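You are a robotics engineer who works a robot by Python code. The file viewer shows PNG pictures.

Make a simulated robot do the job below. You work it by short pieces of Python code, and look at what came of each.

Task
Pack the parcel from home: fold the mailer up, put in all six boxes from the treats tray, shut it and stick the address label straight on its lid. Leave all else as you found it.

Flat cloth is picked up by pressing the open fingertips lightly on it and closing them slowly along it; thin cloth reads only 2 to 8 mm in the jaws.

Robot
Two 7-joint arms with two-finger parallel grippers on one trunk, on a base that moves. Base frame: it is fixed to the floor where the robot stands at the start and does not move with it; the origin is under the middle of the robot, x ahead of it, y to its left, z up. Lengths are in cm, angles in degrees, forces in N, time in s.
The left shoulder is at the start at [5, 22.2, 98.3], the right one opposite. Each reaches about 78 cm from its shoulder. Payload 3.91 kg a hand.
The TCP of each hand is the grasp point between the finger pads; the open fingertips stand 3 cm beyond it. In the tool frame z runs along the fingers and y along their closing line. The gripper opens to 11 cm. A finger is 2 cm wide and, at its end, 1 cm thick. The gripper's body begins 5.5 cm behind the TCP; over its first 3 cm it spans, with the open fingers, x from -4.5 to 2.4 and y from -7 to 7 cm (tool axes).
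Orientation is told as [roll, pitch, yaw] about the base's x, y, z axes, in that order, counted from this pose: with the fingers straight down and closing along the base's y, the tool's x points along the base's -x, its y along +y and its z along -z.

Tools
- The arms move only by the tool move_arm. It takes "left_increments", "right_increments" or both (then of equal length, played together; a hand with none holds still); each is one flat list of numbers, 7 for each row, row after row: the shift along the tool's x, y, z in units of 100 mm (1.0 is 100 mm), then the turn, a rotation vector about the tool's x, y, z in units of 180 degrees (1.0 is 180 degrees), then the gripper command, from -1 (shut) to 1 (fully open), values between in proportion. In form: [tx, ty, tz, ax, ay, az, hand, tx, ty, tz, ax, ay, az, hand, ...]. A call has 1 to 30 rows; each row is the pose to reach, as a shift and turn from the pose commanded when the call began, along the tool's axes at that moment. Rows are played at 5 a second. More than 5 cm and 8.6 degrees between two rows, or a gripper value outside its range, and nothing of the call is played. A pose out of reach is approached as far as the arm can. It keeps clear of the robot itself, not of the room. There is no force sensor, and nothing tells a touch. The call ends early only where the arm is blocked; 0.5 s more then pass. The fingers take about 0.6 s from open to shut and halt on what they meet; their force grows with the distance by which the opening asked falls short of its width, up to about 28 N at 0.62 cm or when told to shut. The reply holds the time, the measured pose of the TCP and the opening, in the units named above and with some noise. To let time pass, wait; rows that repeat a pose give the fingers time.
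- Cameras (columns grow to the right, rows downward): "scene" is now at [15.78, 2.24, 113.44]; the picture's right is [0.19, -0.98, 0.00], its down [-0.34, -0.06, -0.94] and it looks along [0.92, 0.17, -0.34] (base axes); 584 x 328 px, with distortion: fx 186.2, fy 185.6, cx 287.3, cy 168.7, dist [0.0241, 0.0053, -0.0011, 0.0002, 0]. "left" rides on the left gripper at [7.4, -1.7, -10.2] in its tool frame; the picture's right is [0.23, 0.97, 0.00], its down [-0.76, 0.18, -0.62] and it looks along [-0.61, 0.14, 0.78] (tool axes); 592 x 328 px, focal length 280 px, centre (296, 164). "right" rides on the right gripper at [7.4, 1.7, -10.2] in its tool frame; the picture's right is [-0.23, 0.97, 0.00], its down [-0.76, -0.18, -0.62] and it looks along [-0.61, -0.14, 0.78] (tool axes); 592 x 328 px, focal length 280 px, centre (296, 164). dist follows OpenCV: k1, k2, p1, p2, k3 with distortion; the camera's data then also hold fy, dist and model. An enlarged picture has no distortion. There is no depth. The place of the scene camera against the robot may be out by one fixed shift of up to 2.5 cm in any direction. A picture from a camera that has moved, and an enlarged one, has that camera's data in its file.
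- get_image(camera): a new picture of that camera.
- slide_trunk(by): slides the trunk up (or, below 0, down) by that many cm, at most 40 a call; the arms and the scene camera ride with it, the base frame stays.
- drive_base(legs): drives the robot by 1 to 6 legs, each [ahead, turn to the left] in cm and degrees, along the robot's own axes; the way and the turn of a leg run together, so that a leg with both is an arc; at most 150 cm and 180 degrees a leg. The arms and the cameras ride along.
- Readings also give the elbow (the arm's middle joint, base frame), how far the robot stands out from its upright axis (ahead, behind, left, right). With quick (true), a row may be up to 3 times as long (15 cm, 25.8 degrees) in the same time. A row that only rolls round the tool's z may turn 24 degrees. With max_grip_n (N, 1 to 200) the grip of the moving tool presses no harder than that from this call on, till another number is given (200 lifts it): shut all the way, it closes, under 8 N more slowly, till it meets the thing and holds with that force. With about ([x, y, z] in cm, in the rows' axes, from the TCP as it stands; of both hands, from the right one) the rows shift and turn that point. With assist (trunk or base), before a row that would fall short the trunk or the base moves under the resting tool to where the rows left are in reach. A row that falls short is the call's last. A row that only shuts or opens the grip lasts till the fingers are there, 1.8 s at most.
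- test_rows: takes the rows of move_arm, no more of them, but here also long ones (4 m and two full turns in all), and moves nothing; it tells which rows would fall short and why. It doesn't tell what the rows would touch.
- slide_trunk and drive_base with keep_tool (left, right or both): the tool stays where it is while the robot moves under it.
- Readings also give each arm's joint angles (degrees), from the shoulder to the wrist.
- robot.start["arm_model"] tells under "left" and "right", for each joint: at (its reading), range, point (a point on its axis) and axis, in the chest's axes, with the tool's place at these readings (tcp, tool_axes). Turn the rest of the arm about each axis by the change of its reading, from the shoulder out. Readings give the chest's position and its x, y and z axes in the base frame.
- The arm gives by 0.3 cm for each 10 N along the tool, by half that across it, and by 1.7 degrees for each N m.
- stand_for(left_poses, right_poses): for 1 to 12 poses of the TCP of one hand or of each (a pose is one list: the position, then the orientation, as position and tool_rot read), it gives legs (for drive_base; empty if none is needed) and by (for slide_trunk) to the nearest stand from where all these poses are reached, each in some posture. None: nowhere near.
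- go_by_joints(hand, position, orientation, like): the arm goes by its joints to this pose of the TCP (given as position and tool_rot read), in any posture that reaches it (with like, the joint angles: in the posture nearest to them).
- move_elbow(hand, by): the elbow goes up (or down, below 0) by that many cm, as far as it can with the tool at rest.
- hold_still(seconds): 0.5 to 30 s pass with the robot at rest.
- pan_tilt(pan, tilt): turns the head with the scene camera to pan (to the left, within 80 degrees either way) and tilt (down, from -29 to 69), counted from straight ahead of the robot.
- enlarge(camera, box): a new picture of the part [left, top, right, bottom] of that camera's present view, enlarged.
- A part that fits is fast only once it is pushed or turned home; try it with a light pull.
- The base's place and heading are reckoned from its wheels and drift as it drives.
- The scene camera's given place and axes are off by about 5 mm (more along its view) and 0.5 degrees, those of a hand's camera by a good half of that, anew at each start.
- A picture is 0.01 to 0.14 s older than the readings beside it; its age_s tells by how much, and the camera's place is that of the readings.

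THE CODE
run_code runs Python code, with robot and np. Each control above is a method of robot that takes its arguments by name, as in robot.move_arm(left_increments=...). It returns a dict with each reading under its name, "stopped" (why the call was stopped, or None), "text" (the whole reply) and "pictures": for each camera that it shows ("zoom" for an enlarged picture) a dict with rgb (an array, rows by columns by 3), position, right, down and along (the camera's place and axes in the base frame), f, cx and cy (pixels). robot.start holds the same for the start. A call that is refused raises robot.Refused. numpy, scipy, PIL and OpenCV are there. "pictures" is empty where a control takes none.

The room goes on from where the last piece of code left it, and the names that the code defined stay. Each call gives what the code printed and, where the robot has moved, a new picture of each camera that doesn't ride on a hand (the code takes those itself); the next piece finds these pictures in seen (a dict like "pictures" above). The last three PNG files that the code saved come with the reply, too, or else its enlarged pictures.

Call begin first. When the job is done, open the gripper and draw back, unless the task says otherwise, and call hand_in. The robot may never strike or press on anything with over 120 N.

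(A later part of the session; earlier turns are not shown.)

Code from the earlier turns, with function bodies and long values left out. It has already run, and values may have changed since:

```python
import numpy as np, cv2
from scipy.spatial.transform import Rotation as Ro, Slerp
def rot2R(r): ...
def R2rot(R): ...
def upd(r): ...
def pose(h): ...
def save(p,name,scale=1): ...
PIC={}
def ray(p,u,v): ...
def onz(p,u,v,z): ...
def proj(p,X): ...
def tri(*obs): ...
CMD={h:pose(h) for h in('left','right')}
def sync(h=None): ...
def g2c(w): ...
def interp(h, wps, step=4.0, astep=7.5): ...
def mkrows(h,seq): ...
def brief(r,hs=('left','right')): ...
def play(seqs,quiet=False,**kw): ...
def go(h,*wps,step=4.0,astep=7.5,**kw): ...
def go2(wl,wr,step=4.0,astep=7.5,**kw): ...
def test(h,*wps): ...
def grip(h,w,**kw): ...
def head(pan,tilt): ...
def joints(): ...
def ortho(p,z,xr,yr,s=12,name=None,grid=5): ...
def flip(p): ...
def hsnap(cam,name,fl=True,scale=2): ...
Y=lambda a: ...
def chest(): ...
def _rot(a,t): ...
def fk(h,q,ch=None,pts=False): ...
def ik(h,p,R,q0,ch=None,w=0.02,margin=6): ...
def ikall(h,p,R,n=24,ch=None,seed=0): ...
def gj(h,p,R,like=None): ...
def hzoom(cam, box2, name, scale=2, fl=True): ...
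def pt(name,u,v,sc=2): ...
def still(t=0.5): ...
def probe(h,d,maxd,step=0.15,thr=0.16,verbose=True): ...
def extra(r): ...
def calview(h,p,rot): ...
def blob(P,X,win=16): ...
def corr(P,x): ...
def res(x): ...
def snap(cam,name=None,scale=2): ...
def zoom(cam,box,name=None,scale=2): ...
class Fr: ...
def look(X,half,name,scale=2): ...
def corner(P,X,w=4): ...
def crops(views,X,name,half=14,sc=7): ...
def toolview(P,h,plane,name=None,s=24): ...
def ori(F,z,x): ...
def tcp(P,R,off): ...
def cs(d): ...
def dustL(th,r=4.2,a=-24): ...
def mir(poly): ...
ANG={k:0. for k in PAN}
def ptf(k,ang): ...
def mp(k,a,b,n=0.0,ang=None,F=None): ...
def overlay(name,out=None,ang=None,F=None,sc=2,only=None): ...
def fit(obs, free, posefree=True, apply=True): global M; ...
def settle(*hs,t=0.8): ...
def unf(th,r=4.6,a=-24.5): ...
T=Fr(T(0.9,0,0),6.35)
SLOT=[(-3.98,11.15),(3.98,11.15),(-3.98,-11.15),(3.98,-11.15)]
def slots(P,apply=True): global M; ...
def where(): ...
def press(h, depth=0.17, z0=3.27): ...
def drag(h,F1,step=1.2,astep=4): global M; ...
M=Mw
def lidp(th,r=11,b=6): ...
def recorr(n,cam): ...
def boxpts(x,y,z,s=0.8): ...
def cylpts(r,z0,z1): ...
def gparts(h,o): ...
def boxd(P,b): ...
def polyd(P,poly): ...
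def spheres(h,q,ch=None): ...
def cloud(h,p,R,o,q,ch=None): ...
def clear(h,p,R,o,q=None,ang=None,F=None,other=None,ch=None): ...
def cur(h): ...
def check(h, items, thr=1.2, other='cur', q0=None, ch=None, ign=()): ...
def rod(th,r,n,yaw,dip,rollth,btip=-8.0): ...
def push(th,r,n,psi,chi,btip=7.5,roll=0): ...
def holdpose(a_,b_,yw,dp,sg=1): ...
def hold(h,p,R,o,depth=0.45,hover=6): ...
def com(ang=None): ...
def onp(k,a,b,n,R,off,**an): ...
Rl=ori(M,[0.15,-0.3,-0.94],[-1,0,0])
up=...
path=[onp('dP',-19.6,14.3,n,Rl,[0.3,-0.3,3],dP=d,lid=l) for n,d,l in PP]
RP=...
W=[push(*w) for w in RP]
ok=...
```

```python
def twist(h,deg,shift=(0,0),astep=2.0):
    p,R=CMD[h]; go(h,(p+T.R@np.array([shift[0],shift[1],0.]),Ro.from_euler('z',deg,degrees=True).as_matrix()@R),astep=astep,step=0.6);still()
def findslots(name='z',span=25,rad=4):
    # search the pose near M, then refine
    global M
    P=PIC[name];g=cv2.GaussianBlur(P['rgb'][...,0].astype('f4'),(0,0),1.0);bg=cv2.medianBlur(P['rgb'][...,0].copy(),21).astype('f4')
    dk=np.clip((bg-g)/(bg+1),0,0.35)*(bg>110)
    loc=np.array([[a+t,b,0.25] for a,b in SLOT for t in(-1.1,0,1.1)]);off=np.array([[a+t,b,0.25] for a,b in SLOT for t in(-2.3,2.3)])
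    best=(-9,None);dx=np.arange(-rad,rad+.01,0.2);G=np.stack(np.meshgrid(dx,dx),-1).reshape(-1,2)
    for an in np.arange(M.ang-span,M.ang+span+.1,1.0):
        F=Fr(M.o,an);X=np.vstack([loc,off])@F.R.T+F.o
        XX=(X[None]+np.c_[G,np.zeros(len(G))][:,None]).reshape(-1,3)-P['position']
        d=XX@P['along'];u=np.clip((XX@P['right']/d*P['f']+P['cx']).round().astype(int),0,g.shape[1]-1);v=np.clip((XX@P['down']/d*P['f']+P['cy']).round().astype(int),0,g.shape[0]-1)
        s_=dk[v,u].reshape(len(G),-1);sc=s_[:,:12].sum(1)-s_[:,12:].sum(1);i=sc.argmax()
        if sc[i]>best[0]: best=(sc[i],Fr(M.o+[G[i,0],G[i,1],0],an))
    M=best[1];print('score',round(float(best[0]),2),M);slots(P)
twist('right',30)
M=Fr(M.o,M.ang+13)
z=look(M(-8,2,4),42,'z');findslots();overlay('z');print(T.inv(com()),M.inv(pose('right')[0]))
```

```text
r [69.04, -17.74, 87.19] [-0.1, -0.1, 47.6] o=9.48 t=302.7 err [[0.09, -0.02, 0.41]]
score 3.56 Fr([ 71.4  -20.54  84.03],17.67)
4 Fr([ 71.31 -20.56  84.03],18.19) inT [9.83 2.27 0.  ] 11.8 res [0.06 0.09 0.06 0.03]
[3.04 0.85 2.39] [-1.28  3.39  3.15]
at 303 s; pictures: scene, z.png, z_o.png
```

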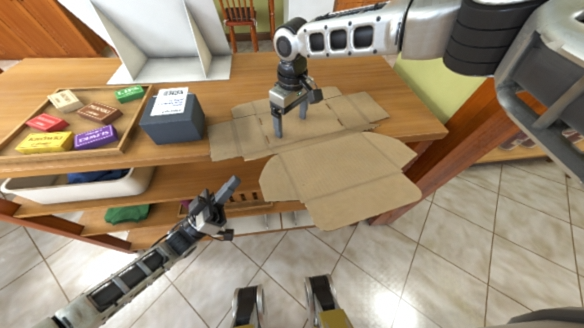

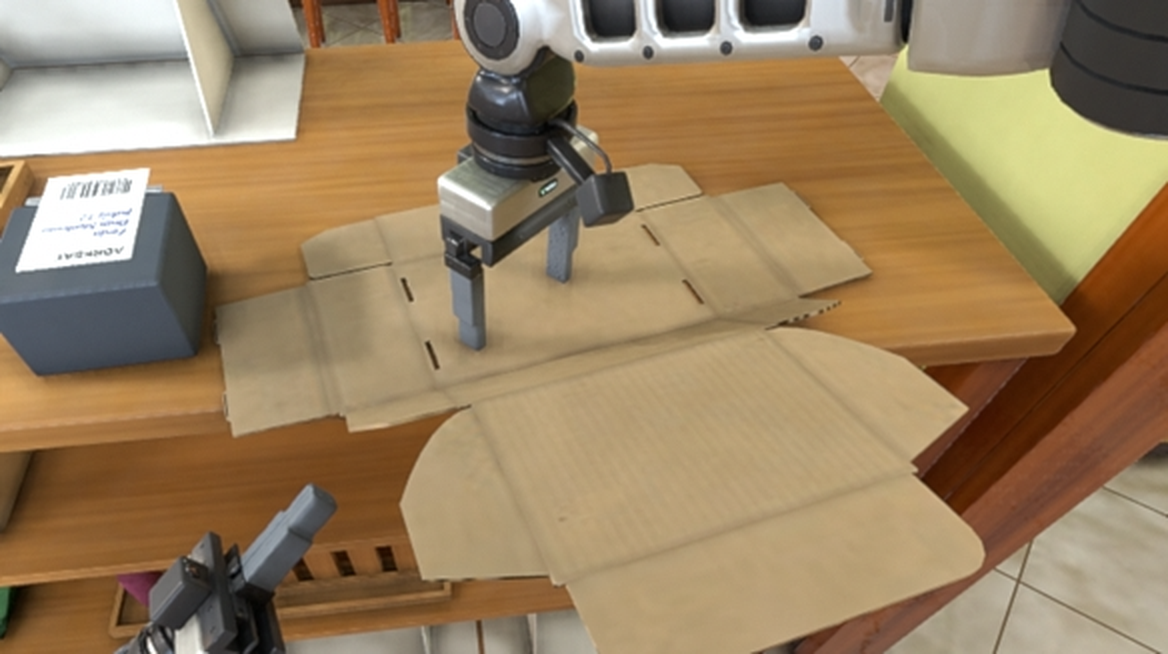

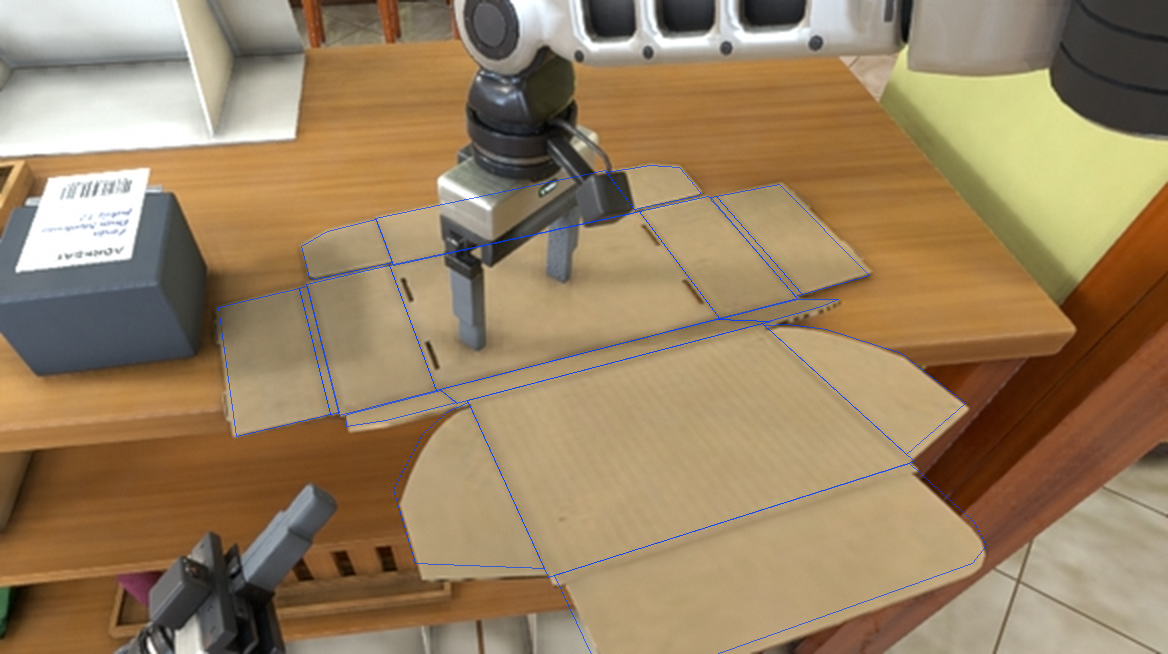

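```python
ANG['back']=38.5
def tippts(o=0):
    P=[]
    for sx in(-1,1):
        for sy in(-1,1):
            for y in(o/2+0.85,)+((o/2+0.1,) if o>0 else ()):
                P+=[(sx*0.85,sy*y,3.0),(sx*1.0,sy*(y+0.15 if y>o/2+.5 else y-0.1),2.8)]
    return np.array(P)
def place(R,C,n,o=0,soft=0.15):
    P=tippts(o)@R.T;d=P@n;w=np.exp((d-d.max())/soft);c=(P*w[:,None]).sum(0)/w.sum();c=c+n*(d.max()-c@n)
    return np.array(C)-c
def normal(k,ang=None,F=None):
    return (F or M).R@ptf(k,ang or ANG)[0][:,2]
def touch(k,a,b,R,gap=0.1,side=-1,o=0,**an):
    A=dict(ANG);A.update(an);n=normal(k,A)*(-side)
    return place(R,mp(k,a,b,side*gap,A),n,o),R,o,an
ph,Rh=holdpose(1.5,14.8,5,55)
qh=check('right',[(ph,Rh,7,{'spP':t/2,'siP':t/2}) for t in(0,90,130)],other=None,q0=[83,20,-115,76,90,-61,100],ign=('fing-table','fing-soP'))
print(test('right',(ph+[0,0,6],Rh),(ph,Rh)))
Rw=lambda t,psi=36,chi=8:push(t,5,0,psi,chi)[1]
KF=[(-8.5,27,3,0,Rw(15)),(-6.5,25.3,1.0,0,Rw(15)),(-6.5,25.3,0.1,0,Rw(15)),(-6.5,25.2,0.1,15,Rw(25)),(-6.0,25,0.1,30,Rw(45)),(-5,24.8,0.1,50,Rw(70)),(-4.5,24.6,0.1,70,Rw(95)),(-4,24.6,0.1,90,Rw(115,36,20)),(-4,24.6,0.1,110,Rw(130,40,25)),(-4,24.6,0.1,130,Rw(135,45,25))]
its=[touch('siP',a,b,R,g,spP=t/2,siP=t/2) for a,b,g,t,R in KF]
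check('left',its,other=cloud('right',ph,Rh,7,qh),thr=1.5);print(test('left',*[i[:2] for i in its]))
```

```text
0  [ 81  10 -93  54 117 -62 117] {}
1  [ 81  10 -93  54 117 -62 117] {}
2  [ 81  10 -93  54 117 -62 117] {'fing-siP': 1.1}
every row is in reach
0  [ 16  31 -49  57   7  80  50] {}
1  [ 18  30 -49  59   8  76  51] {'fing-table': -0.0, 'fing-siP': 0.8, 'body-shelves': 0.7}
2  [ 18  32 -48  62   8  74  51] {'fing-table': -0.0, 'fing-siP': -0.1, 'body-table': 1.2, 'body-shelves': 0.7}
3  [ 14  37 -48  75  13  62  56] {'fing-table': 0.1, 'fing-siP': -0.1, 'body-table': 0.6, 'body-shelves': 1.5}
4  [  9  43 -47  92  23  42  63] {'fing-table': 0.6, 'fing-siP': -0.1, 'body-table': 1.4}
5  [  9  50 -43 107  37  16  74] {'fing-siP': -0.1}
6  [ 11  49 -36 116  46 -11  88] {'fing-siP': -0.1}
7  [ 29  48 -41 116  62 -42  94] {'fing-siP': -0.1}
8  [ 39  42 -44 110  68 -58 101] {'fing-siP': -0.1}
9  [ 43  37 -46 108  63 -64 110] {'fing-siP': -0.1, 'fing-o_fing': 1.4}
every row is in reach
at 303 s; pictures: scene
```

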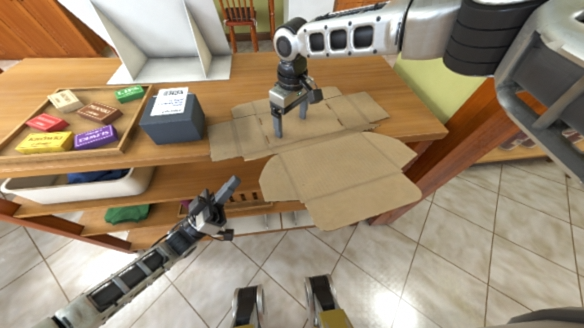

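```python
Ra=ori(M,[0.65,-0.75,0.12],[0,0,-1]);Rb=ori(M,[0.65,-0.75,0.05],[-0.4,-0.4,-1])
tp=lambda X,R:tcp(X,R,[0,0,3])
its=[(tp(T(-6,28,-3),Ra),Ra,0,{}),(tp(T(-1.45,25.2,-2.2),Ra),Ra,0,{}),(tp(T(-1.45,25.2,-1.0),Ra),Ra,0,{}),(tp(T(-1.45,25.0,0.6),Ra),Ra,0,{'spP':8,'siP':8}),(tp(T(-1.2,24.6,1.8),Rb),Rb,0,{'spP':16,'siP':16})]
its+=[touch('siP',a,b,R,g,spP=t/2,siP=t/2) for a,b,g,t,R in [(-5.5,25,0.1,50,Rw(70))]+KF[6:]]
check('left',its,other=cloud('right',ph,Rh,7,qh),thr=1.5);print(test('left',*[i[:2] for i in its]))
print([M.inv(i[0]+i[1][:,2]*3) for i in its])
```

```text
0  [-18  39 -22 104   5  28  21] {}
1  [ -8  35 -28 101   4  22  22] {'fing-table': 0.7, 'fing-siP': 1.2}
2  [ -8  36 -27 103   5  20  23] {'fing-table': 0.7, 'fing-siP': 0.0}
3  [ -8  37 -26 107   5  17  23] {'fing-table': 0.7, 'fing-siP': -0.1}
4  [ -6  42 -29 112  20   9  41] {'fing-table': 1.0, 'fing-siP': -0.0}
5  [  7  50 -41 109  36  16  74] {'fing-siP': -0.1}
6  [ 11  49 -36 116  46 -11  88] {'fing-siP': -0.1}
7  [ 29  48 -41 116  62 -42  94] {'fing-siP': -0.1}
8  [ 39  42 -44 110  68 -58 101] {'fing-siP': -0.1}
9  [ 43  37 -46 108  63 -64 110] {'fing-siP': -0.1, 'fing-o_fing': 1.4}
every row is in reach
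[array([-10.22,  28.43,  -3.  ]), array([-6.34, 24.75, -2.2 ]), array([-6.34, 24.75, -1.  ]), array([-6.38, 24.56,  0.6 ]), array([-6.21, 24.12,  1.8 ]), array([-4.54, 23.64,  3.85]), array([-3.77, 21.91,  4.2 ]), array([-3.56, 20.3 ,  4.58]), array([-3.69, 18.56,  4.58]), array([-3.12, 16.52,  4.61])]
at 303 s; pictures: scene
```

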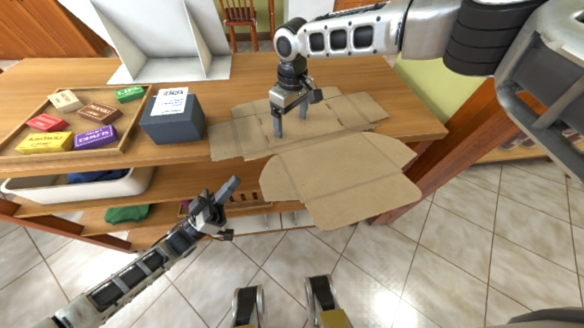

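```python
go('right',(pose('right')[0]+[0,0,8],None),step=2,quiet=True);settle('right')
hold('right',ph,Rh,7,0.3,hover=8)
go('left',its[0][:2],step=2,astep=5);settle('left');go('left',its[1][:2],step=1);settle('left')
go('left',*[i[:2] for i in its[2:6]],step=0.7,astep=4);still();where();print('holder lag',pose('right')[0]-CMD['right'][0])
ANG['spP']=ANG['siP']=25
z=look(M(-2,16,3),24,'z');overlay('z');hsnap('right','r',False)
```

```text
hold right lag [-0.13 -0.08  0.46] height 0.16
l [50.26, 5.06, 80.76] [178.6, -83.3, 150.2] o=0.0 t=315.9 err [[0.08, 0.28, 0.09]]
l [55.11, 2.52, 81.38] [178.8, -83.0, 150.5] o=0.0 t=318.9 err [[0.1, 0.02, -0.09]]
l [57.0, 2.26, 87.31] [-95.4, -20.7, 56.2] o=0.0 t=324.8 err [[-0.2, 0.04, -0.29]]
left tcp T [-1.87 26.54  3.29] elbow T [-37.24  57.17   9.1 ] [9.6, 52.1, -45.1, 109.5, 45.7, 17.0, 66.7]
right tcp T [ 8.6  16.01  3.49] elbow T [-11.48 -13.1   26.14] [87.6, 10.1, -106.3, 54.6, 131.3, -55.6, 113.2]
holder lag [ 0.23 -0.07  0.68]
at 325 s; pictures: scene, z.png, z_o.png, r.png
```

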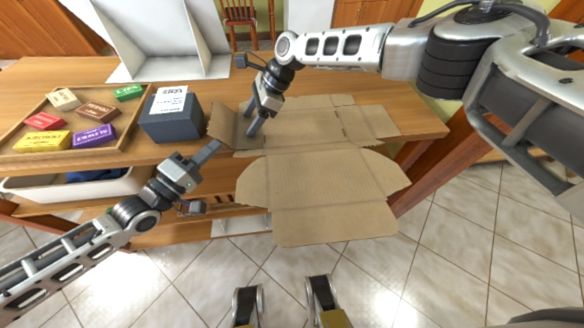

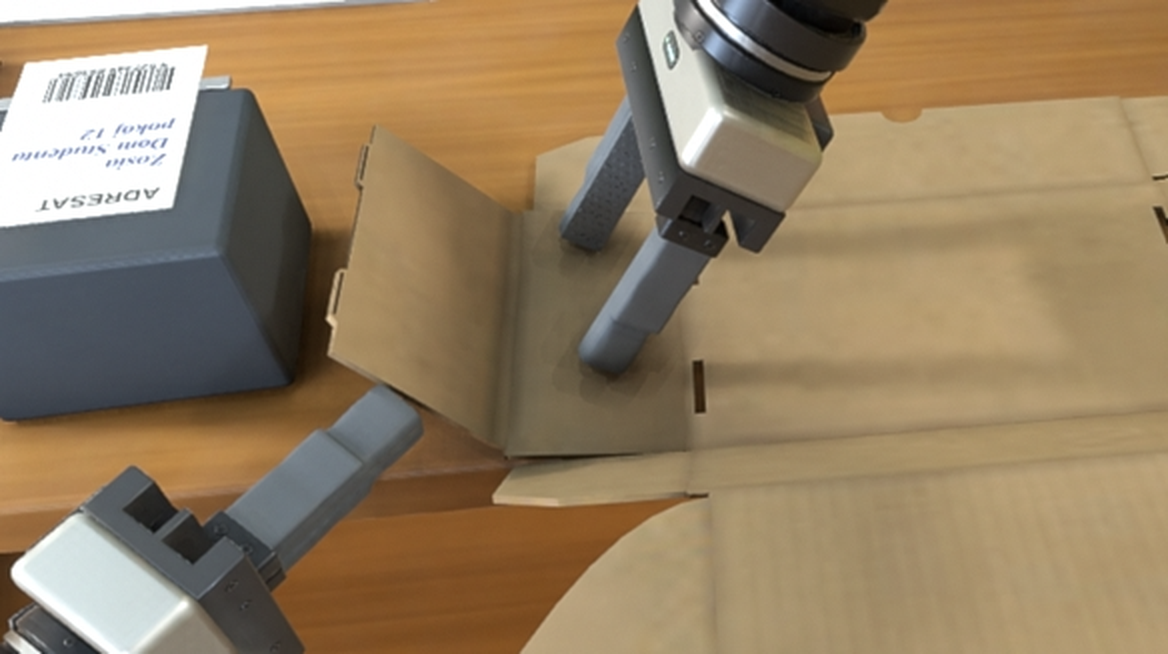

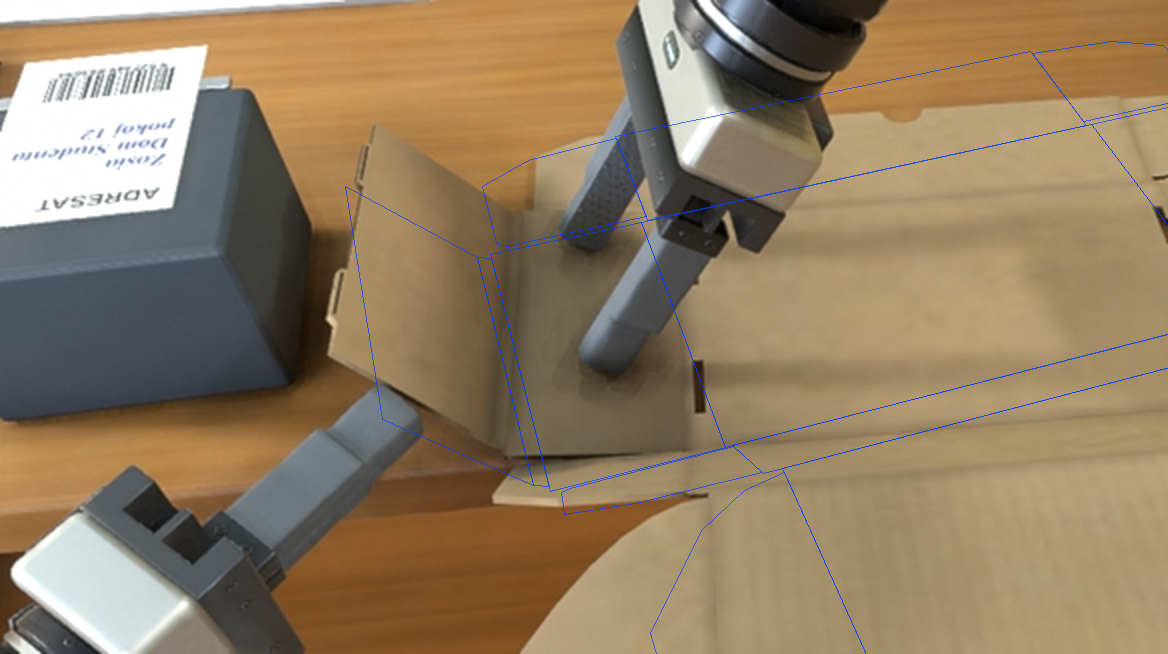

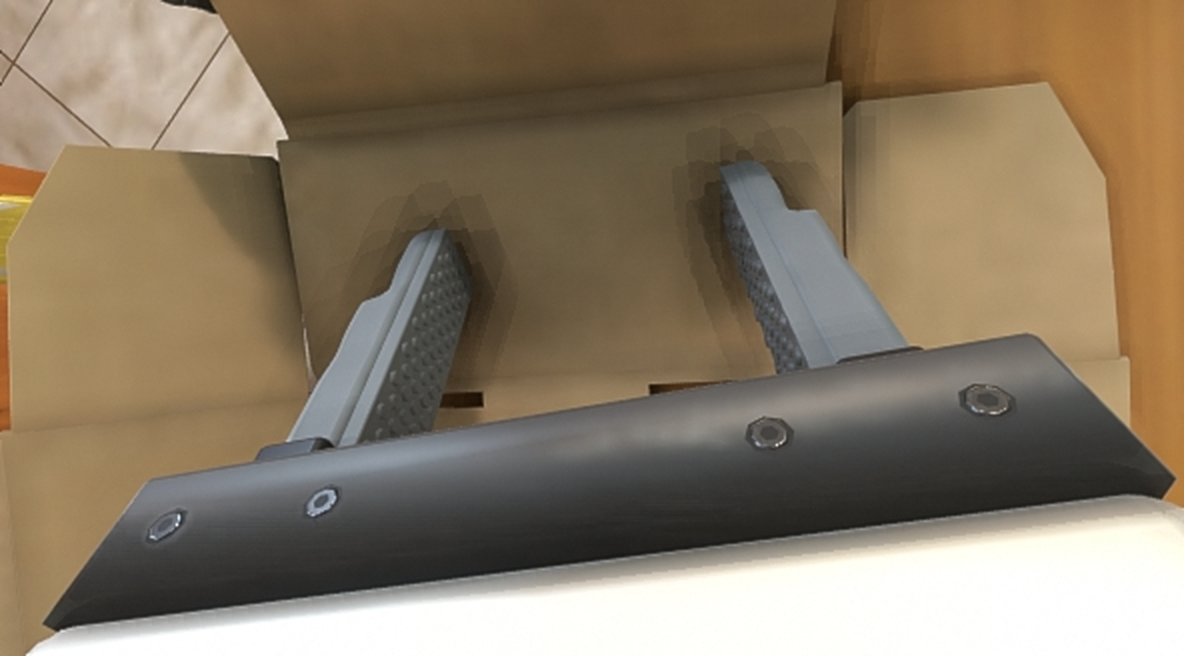

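```python
hsnap('left','l',False)
fit([('z',373,126,'siP',7,26.3),('z',330,355,'siP',-7,26.3),('z',508,456,'soP',-7.55,19),('z',687,451,'base',-7.55,11.6,.1),('z',1121,97,'front',14.65,-11.5),('z',708,495,'lid',-14.65,10.8),('z',1154,178,'base',7.55,-11.6,.1),('r',277,141,'soP',-7.55,19),('r',840,82,'soP',7.55,19),('r',1047,83,'efP',12.8,18.6),('r',65,146,'ebP',-12.8,18.6)],['soP','spP','siP','back'])
overlay('z');overlay('l');p,R=pose('left');print(M.inv(p+R[:,2]*3),M.R.T@R)
```

```text
Fr([ 68.71 -21.1   84.03],5.86) {'soP': 8.1, 'spP': 37.6, 'siP': 2.1, 'back': 37.0} res cm [0.06 0.07 0.2  0.18 0.19 0.1  0.1  0.08 0.12 0.09 0.12]
[-7.03 22.45  3.55] [[-0.6   0.3   0.75]
 [-0.72  0.21 -0.66]
 [-0.35 -0.93  0.09]]
at 325 s; pictures: l.png, z_o.png, l_o.png
```

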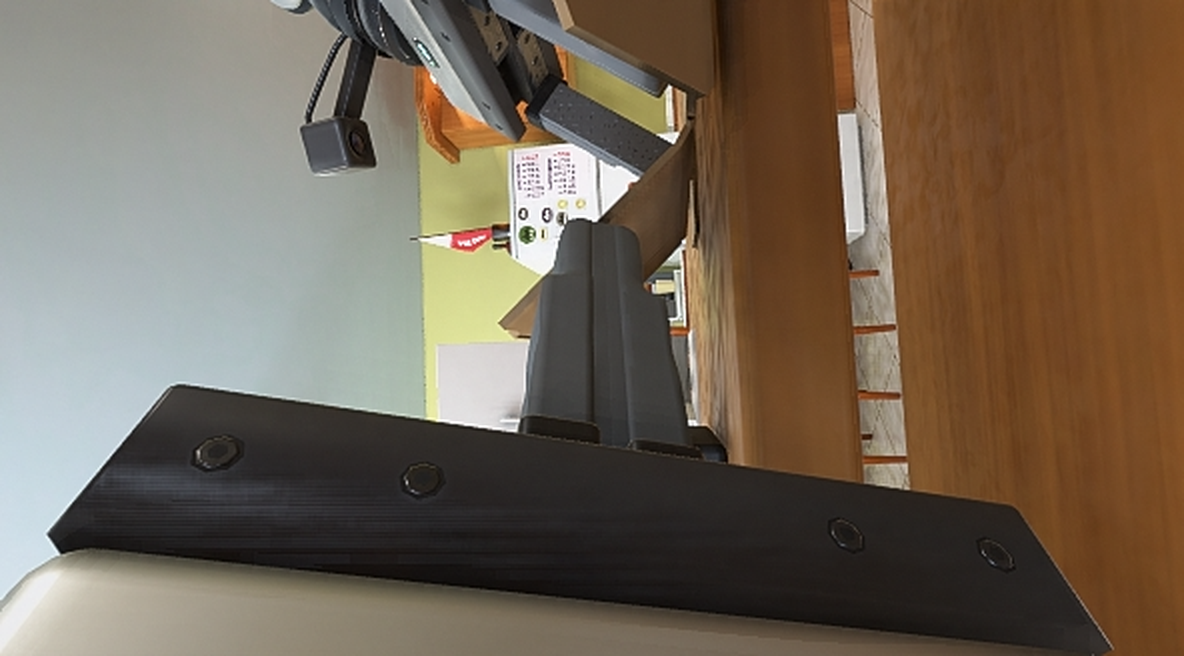

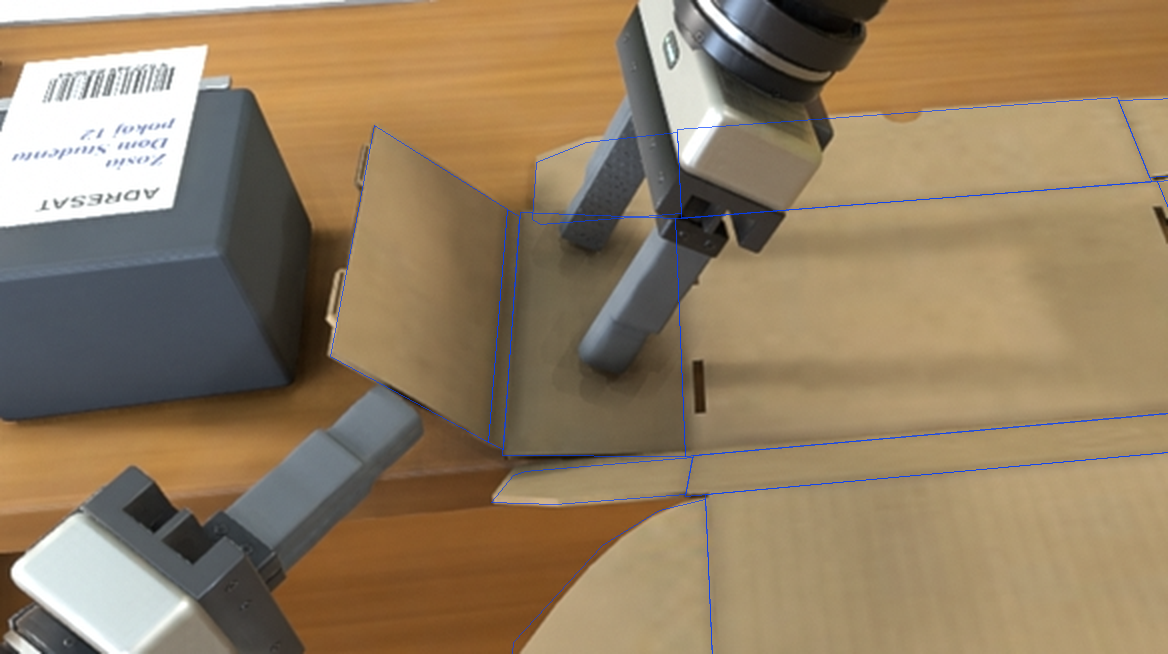

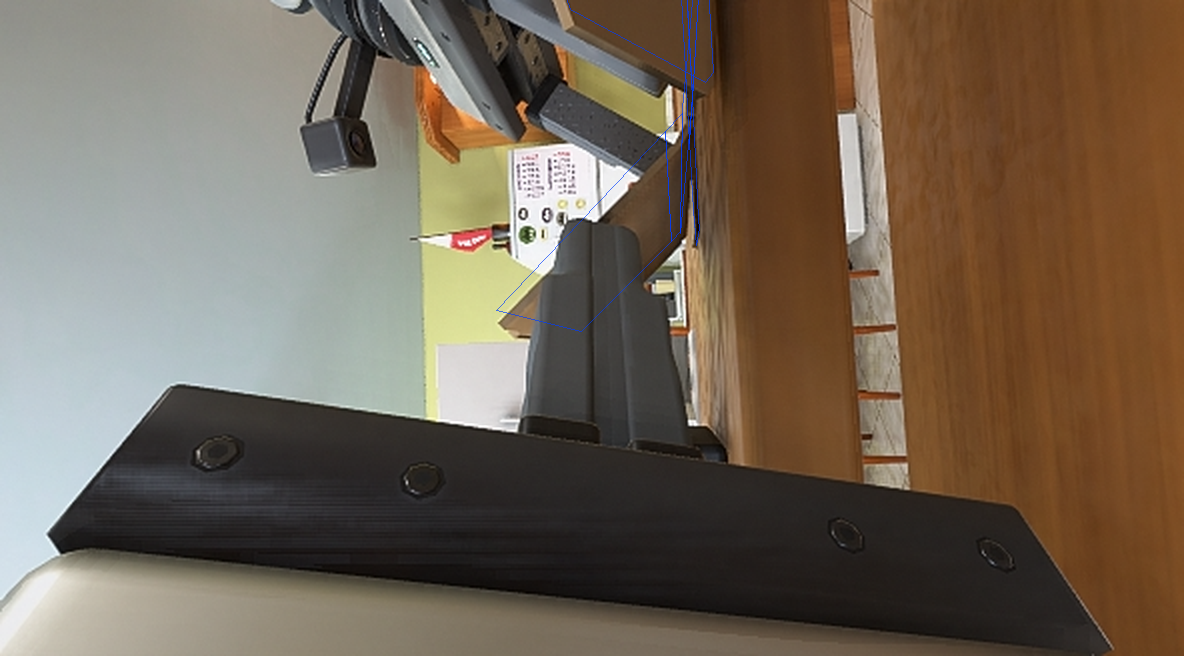

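```python
ANG['spP']=ANG['siP']=20
p0,R0_=CMD['left'];tip0=M.inv(pose('left')[0]+pose('left')[1][:,2]*3);print(T.inv(com()))
w=[]
for d in range(6,67,6):
    Rx=M.R@Ro.from_euler('x',d*0.6,degrees=True).as_matrix()@M.R.T
    c,s=cs(36.7+d);rr=3.93+0.6*d/66;R=Rx@R0_
    w.append((tp(M(tip0[0]+0.3*d/66,19.3+rr*c,1.2+rr*s),R),R))
settle('left');go('left',*w,step=0.6,astep=3);still();print('holder lag',pose('right')[0]-CMD['right'][0])
z=look(M(-2,16,3),24,'z');overlay('z');hsnap('left','l',False)
```

```text
[0.14 2.02 2.35]
l [57.45, -2.03, 90.8] [-59.0, -46.5, 34.9] o=0.0 t=331.0 err [[-0.3, 0.08, 0.11]]
holder lag [ 0.3  -0.13  0.92]
at 332 s; pictures: scene, z.png, z_o.png, l.png
```

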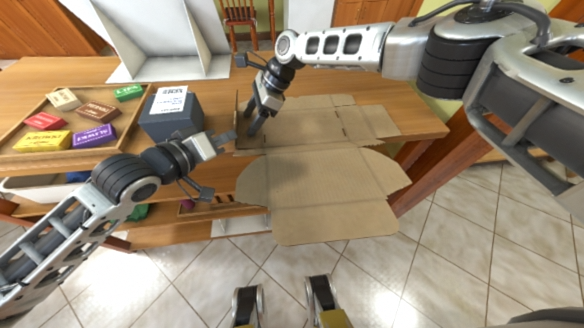

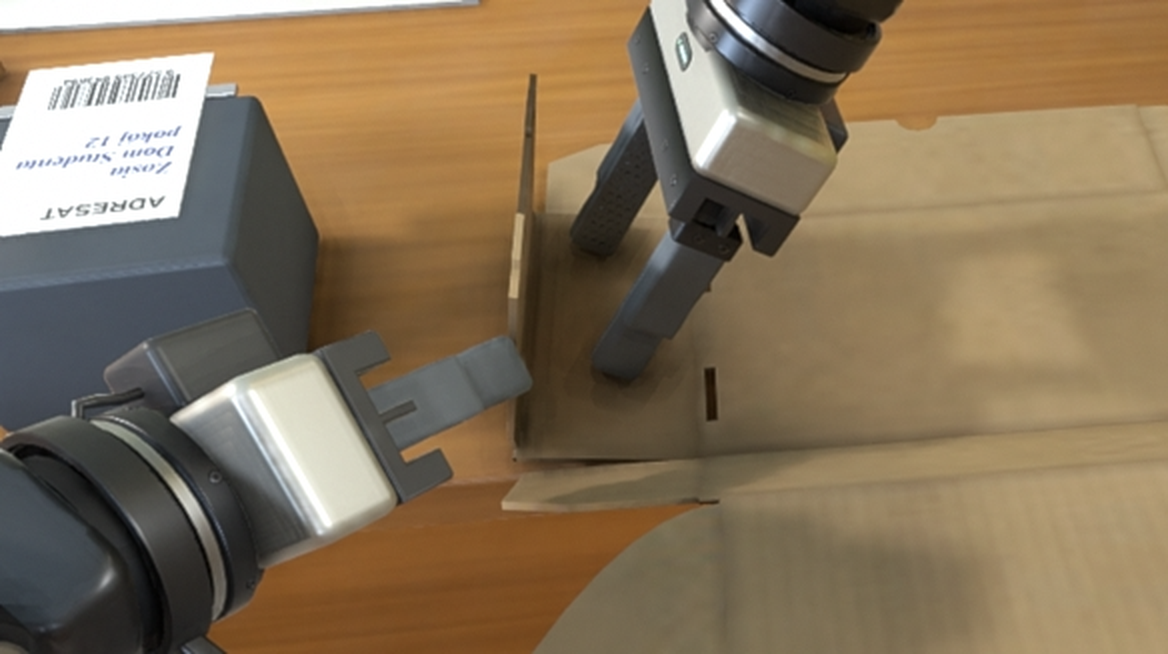

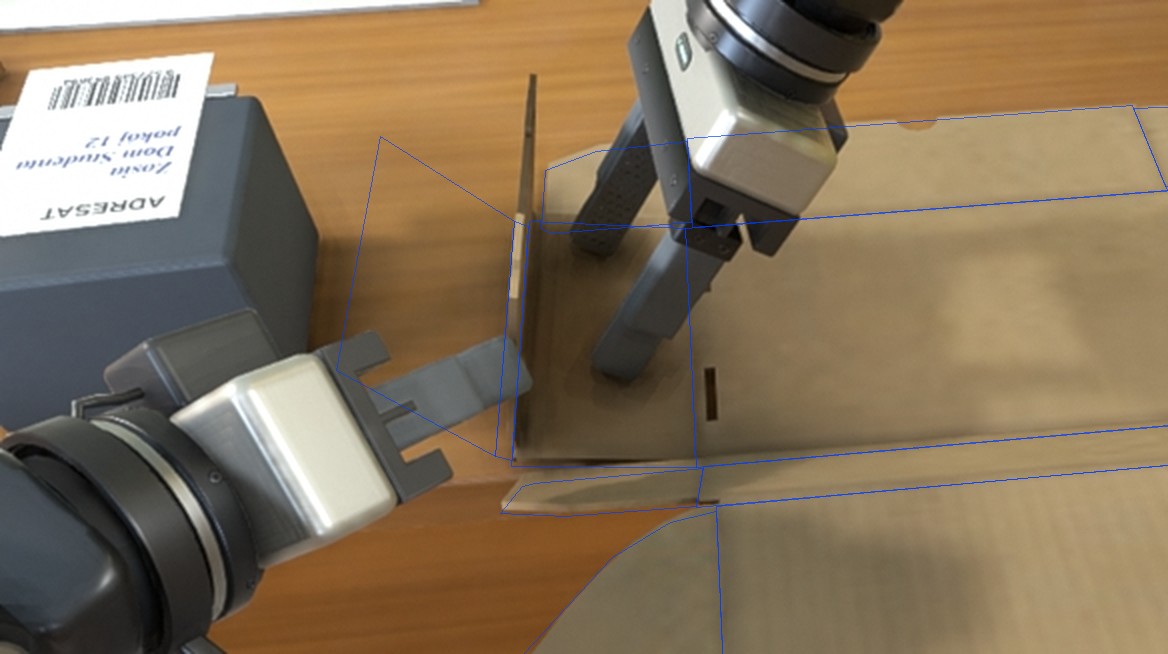

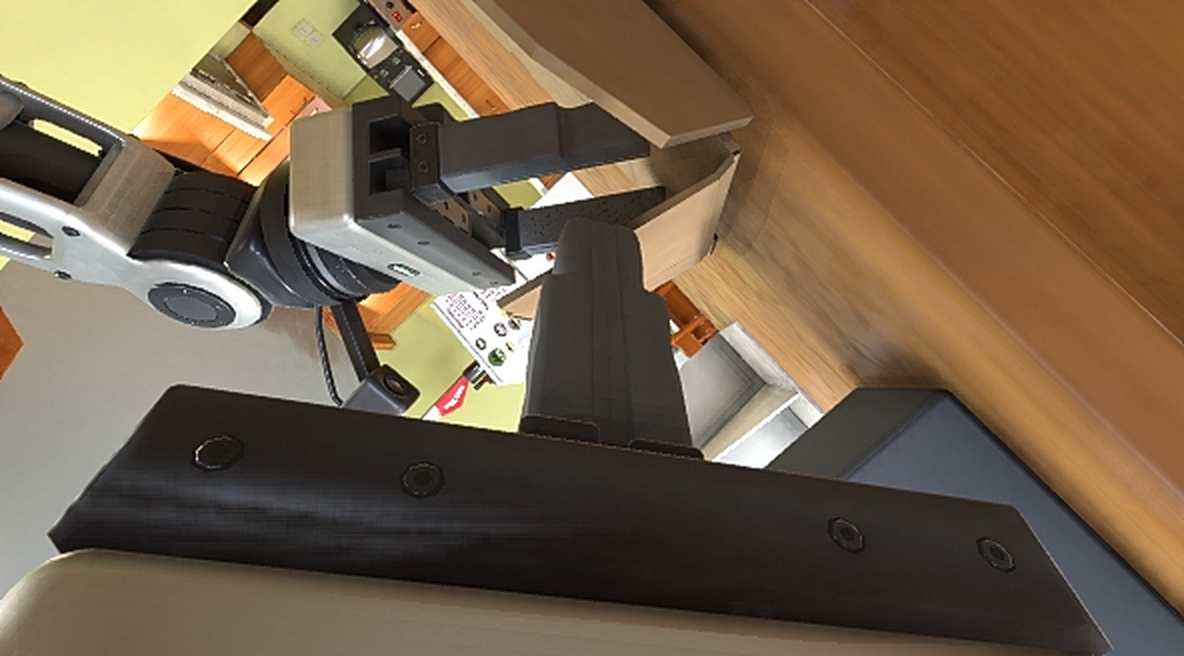

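```python
R1=CMD['left'][1];w=[]
for d in range(6,43,6):
    R=M.R@Ro.from_euler('x',d*0.7,degrees=True).as_matrix()@M.R.T@R1
    c,s=cs(102.7+d);rr=4.53
    w.append((tp(M(tip0[0]+0.3+0.3*d/42,19.2+rr*c,1.2+rr*s),R),R))
check('left',[x+(0,{'spP':50,'siP':50}) for x in w[::3]],thr=1.5)
go('left',*w,step=0.6,astep=3);still();print('holder lag',pose('right')[0]-CMD['right'][0])
z=look(M(-2,16,3),24,'z')
go('left',*w[-2::-1],(tp(M(-7.5,23,7),R1),R1),(tp(M(-11,27,9),R1),R1),step=1.2,astep=5);settle('left');print('holder lag',pose('right')[0]-CMD['right'][0])
z=look(M(-2,12,3),28,'z1');hsnap('left','l',False)
```

```text
0  [ 15  39 -35 127  25 -46  54] {'fing-siP': -0.1}
1  [ 22  34 -41 127  18 -60  51] {'fing-siP': -0.1, 'cam-dP': 0.6}
2  [ 28  29 -48 126  12 -73  47] {'fing-siP': 0.2, 'cam-dP': -0.1}
l [58.35, -5.54, 90.14] [-14.3, -53.5, -0.2] o=0.0 t=334.6 err [[-0.06, 0.06, 0.54]]
holder lag [ 0.08 -0.19  0.46]
l [52.65, 6.04, 94.18] [-59.5, -46.8, 35.1] o=0.0 t=338.7 err [[0.03, -0.06, 0.1]]
holder lag [ 0.04 -0.21  0.53]
at 339 s; pictures: scene, z.png, z1.png, l.png
```

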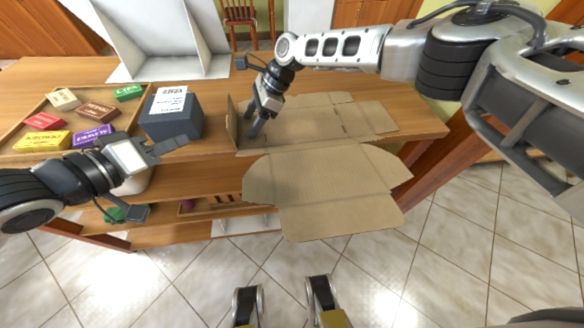

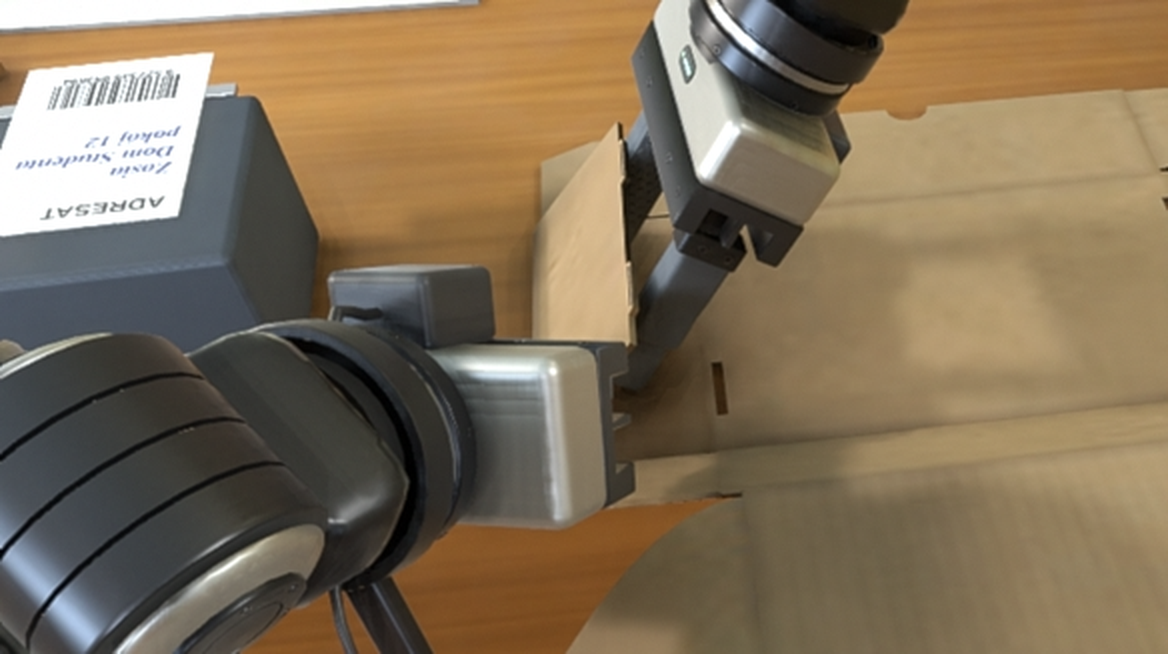

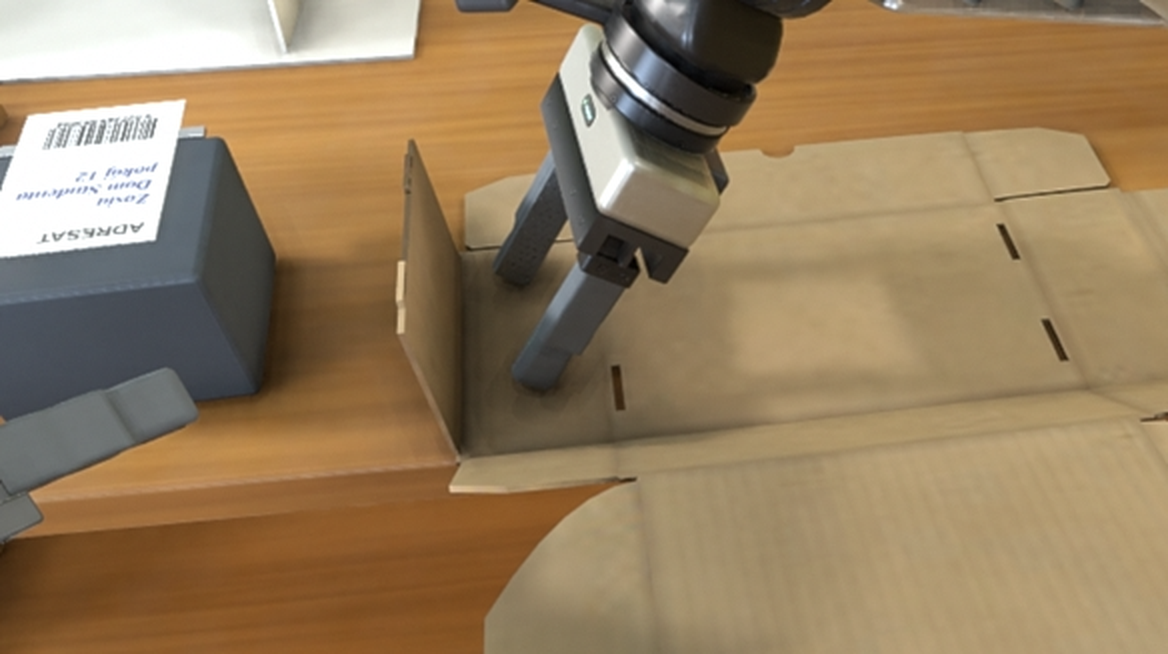

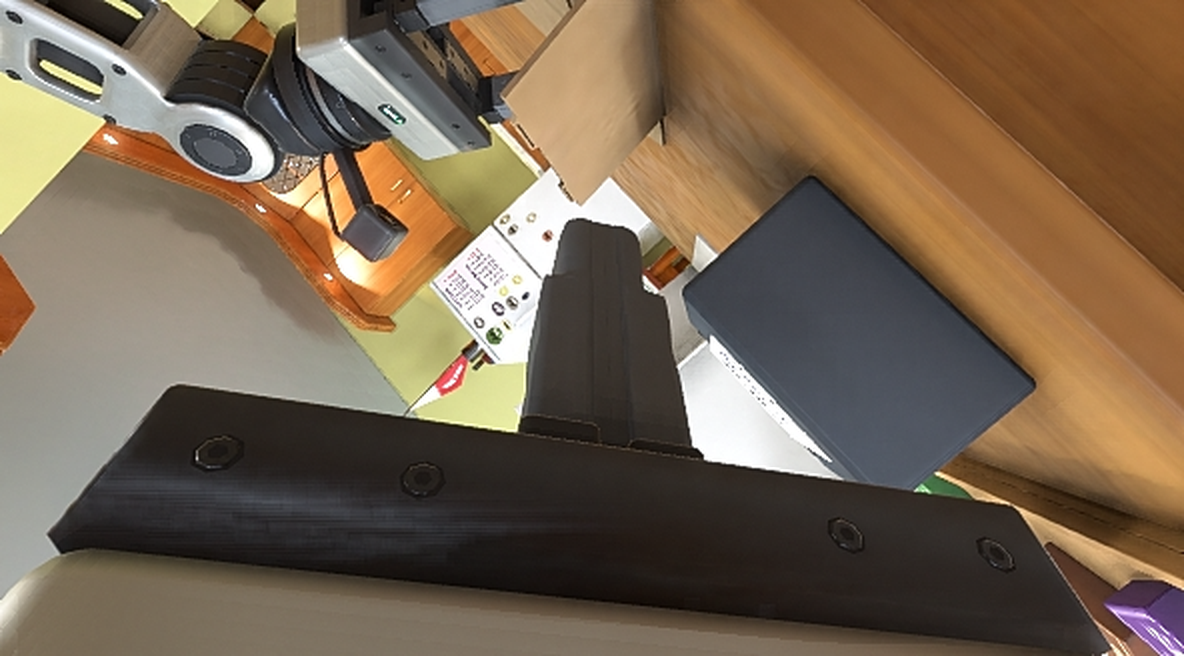

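```python
ANG.update(soP=0,spP=34,siP=34)
slots(PIC['z1'])
fit([('z1',412,140,'siP',7,26.3),('z1',401,335,'siP',-7,26.3),('l',504,94,'siP',-7,26.3),('l',581,204,'siP',7,26.3),('z1',617,387,'base',-3.98,11.15,.1),('z1',1055,339,'base',-3.98,-11.15,.1),('z1',1007,242,'base',3.98,-11.15,.1),('z1',636,480,'lid',-14.65,10.8),('z1',450,490,'ebP',-12.8,18.6)],['spP','siP','back','ebP'])
t=(ANG['spP']+ANG['siP'])/2;ANG.update(spP=t,siP=t)
z=look(M(-10,0,3),42,'z');overlay('z');print(T.inv(com()))
def pinchpose(k,a,b,tilt,xdir,F=None,ang=None):
    # fingertips reach to panel point (a,b); tilt: z vector in M
    R=ori(F or M,tilt,xdir);return tcp(mp(k,a,b,0,ang,F),R,[0,0,3]),R
for tl in(0.2,0.35):
    pp,Rp=pinchpose('siP',0,22.8,[0,-tl,-1],[-1,0,0])
    check('left',[(pp-Rp[:,2]*6,Rp,3.5),(pp,Rp,3.5),(pp,Rp,0.2)],q0=[70,40,-80,100,90,-60,70],thr=2.5)
```

```text
3 Fr([ 69.71 -21.27  84.03],7.74) inT [8.16 1.74 0.  ] 1.4 res [0.02 0.05 0.06]
Fr([ 69.88 -21.28  84.03],7.72) {'spP': 83.9, 'siP': 1.0, 'back': 34.2, 'ebP': -0.2} res cm [0.12 0.07 0.18 0.12 0.07 0.08 0.13 0.09 0.01]
[1.19 1.39 2.06]
0  [ 89  25 -82  71  94 -89  46] {'fing-o_cam': 1.5, 'body-o_cam': 0.5}
1  [ 83  24 -84  70  91 -83  46] {'fing-siP': 1.3, 'body-o_cam': 0.1}
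2  [ 83  24 -84  70  91 -83  46] {'fing-siP': -0.1, 'body-o_cam': 0.1}
0  [ 85  30 -78  73  97 -85  43] {'body-o_cam': 2.4}
1  [ 80  28 -80  72  94 -79  43] {'fing-siP': 0.8, 'body-printer': 2.1, 'body-o_cam': 0.5}
2  [ 80  28 -80  72  94 -79  43] {'fing-siP': -0.1, 'body-printer': 2.1, 'body-o_cam': 0.5}
at 339 s; pictures: z.png, z_o.png
```

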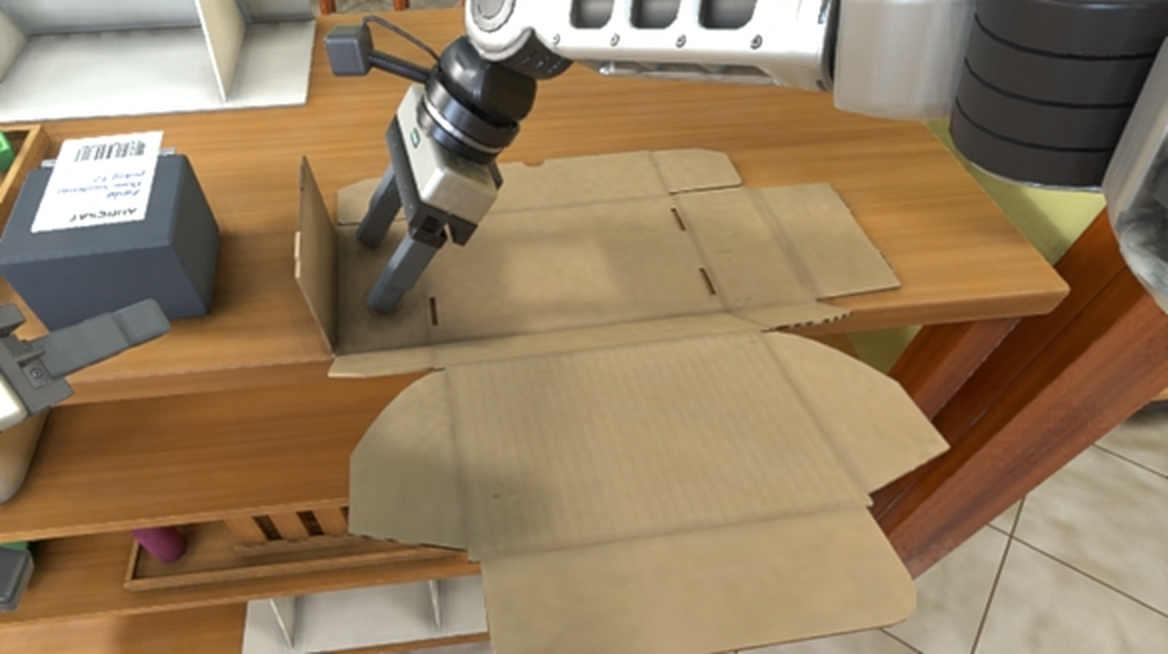

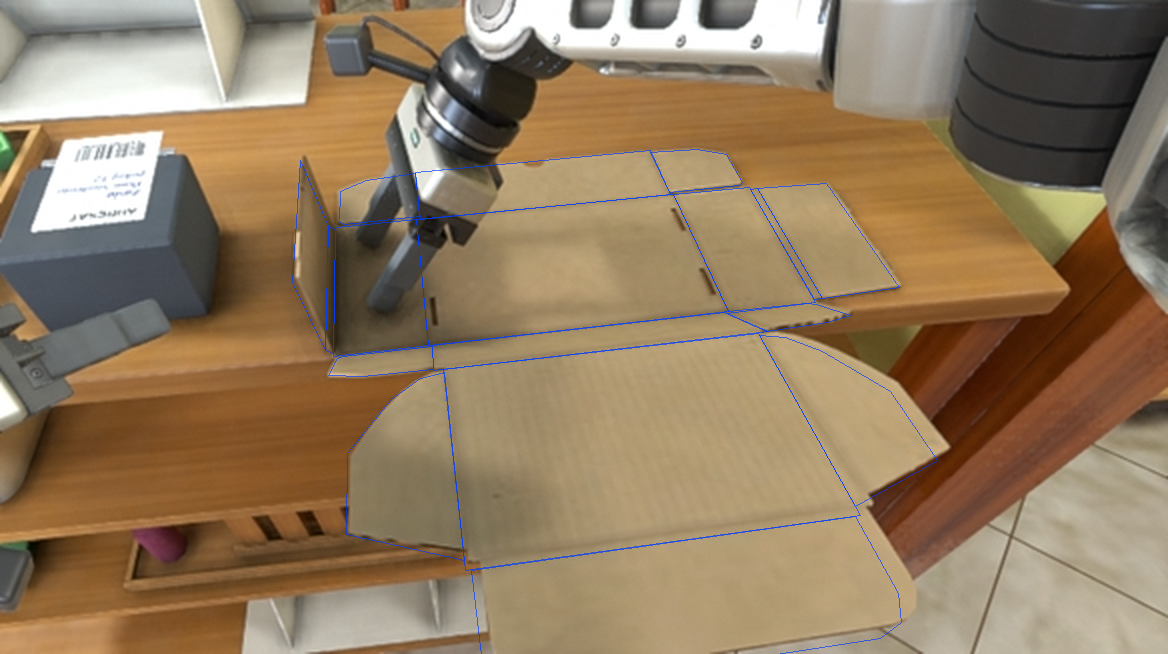

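```python
fit([('z',949,447,'dN',-26.5,-16.9),('z',870,505,'lid',-29.3,-10.8),('z',470,559,'lid',-29.3,10.8),('z',350,533,'dP',-26.5,16.9),('z',443,370,'lid',-14.65,10.8),('z',769,331,'back',-14.65,-11.5),('z',434,311,'base',-3.98,11.15,.1),('z',707,281,'base',-3.98,-11.15,.1),('z',677,219,'base',3.98,-11.15,.1)],['back','lid','dP'])
pp,Rp=pinchpose('siP',-3.5,22.4,[0.15,-0.09,-1],[-1,0,0])
app=[(T(-6,27,14),ori(M,[0.3,-0.55,-0.75],[-1,0,0])),(pp+[0,0,7.5],Rp)]
check('left',[(p,R,3.5) for p,R,g in interp('left',app)[::2]]+[(pp,Rp,3.5),(pp,Rp,0.2)],thr=2.5);print(test('left',*app,(pp,Rp)))
```

```text
Fr([ 69.83 -21.27  84.03],8.16) {'back': 34.7, 'lid': -26.2, 'dP': -1.5} res cm [0.12 0.17 0.14 0.1  0.14 0.04 0.03 0.07 0.07]
0  [  5  66 -18 137  51 -35  58] {}
1  [ 21  62 -23 135  64 -55  58] {}
2  [ 36  56 -29 130  74 -72  62] {}
3  [ 50  46 -37 121  76 -88  65] {}
4  [  62   34  -47  108   71 -100   63] {}
5  [  72   22  -56   90   67 -107   58] {}
6  [ 65  24 -60  90  61 -99  57] {'fing-siP': 1.6, 'fing-o_fing': 1.8, 'body-o_cam': 1.6}
7  [ 65  24 -60  90  61 -99  57] {'fing-siP': -0.0, 'body-o_cam': 1.6}
every row is in reach
at 339 s; pictures: scene
```

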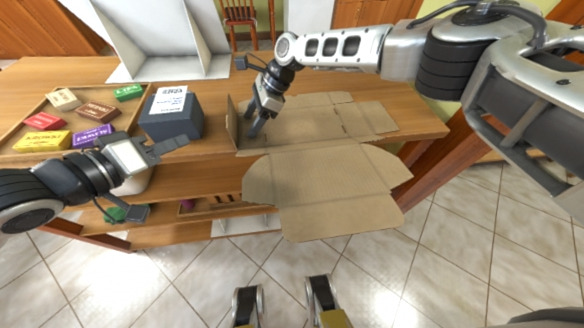

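```python
go('left',app[0]+(g2c(3.2),),app[1],step=3,astep=5);settle('left');go('left',(pp+[0,0,5],Rp),quiet=True);settle('left')
go('left',(pp,Rp),step=1.2);settle('left');hsnap('left','l');overlay('l',only=['siP','spP','soP'])
```

```text
l [63.13, -2.31, 97.88] [-4.8, -8.5, 9.1] o=3.2 t=342.9 err [[0.04, -0.28, 0.09]]
l [62.84, -1.79, 90.14] [-5.3, -8.3, 8.6] o=3.2 t=346.4 err [[-0.25, 0.24, -0.15]]
at 347 s; pictures: scene, l.png, l_o.png
```

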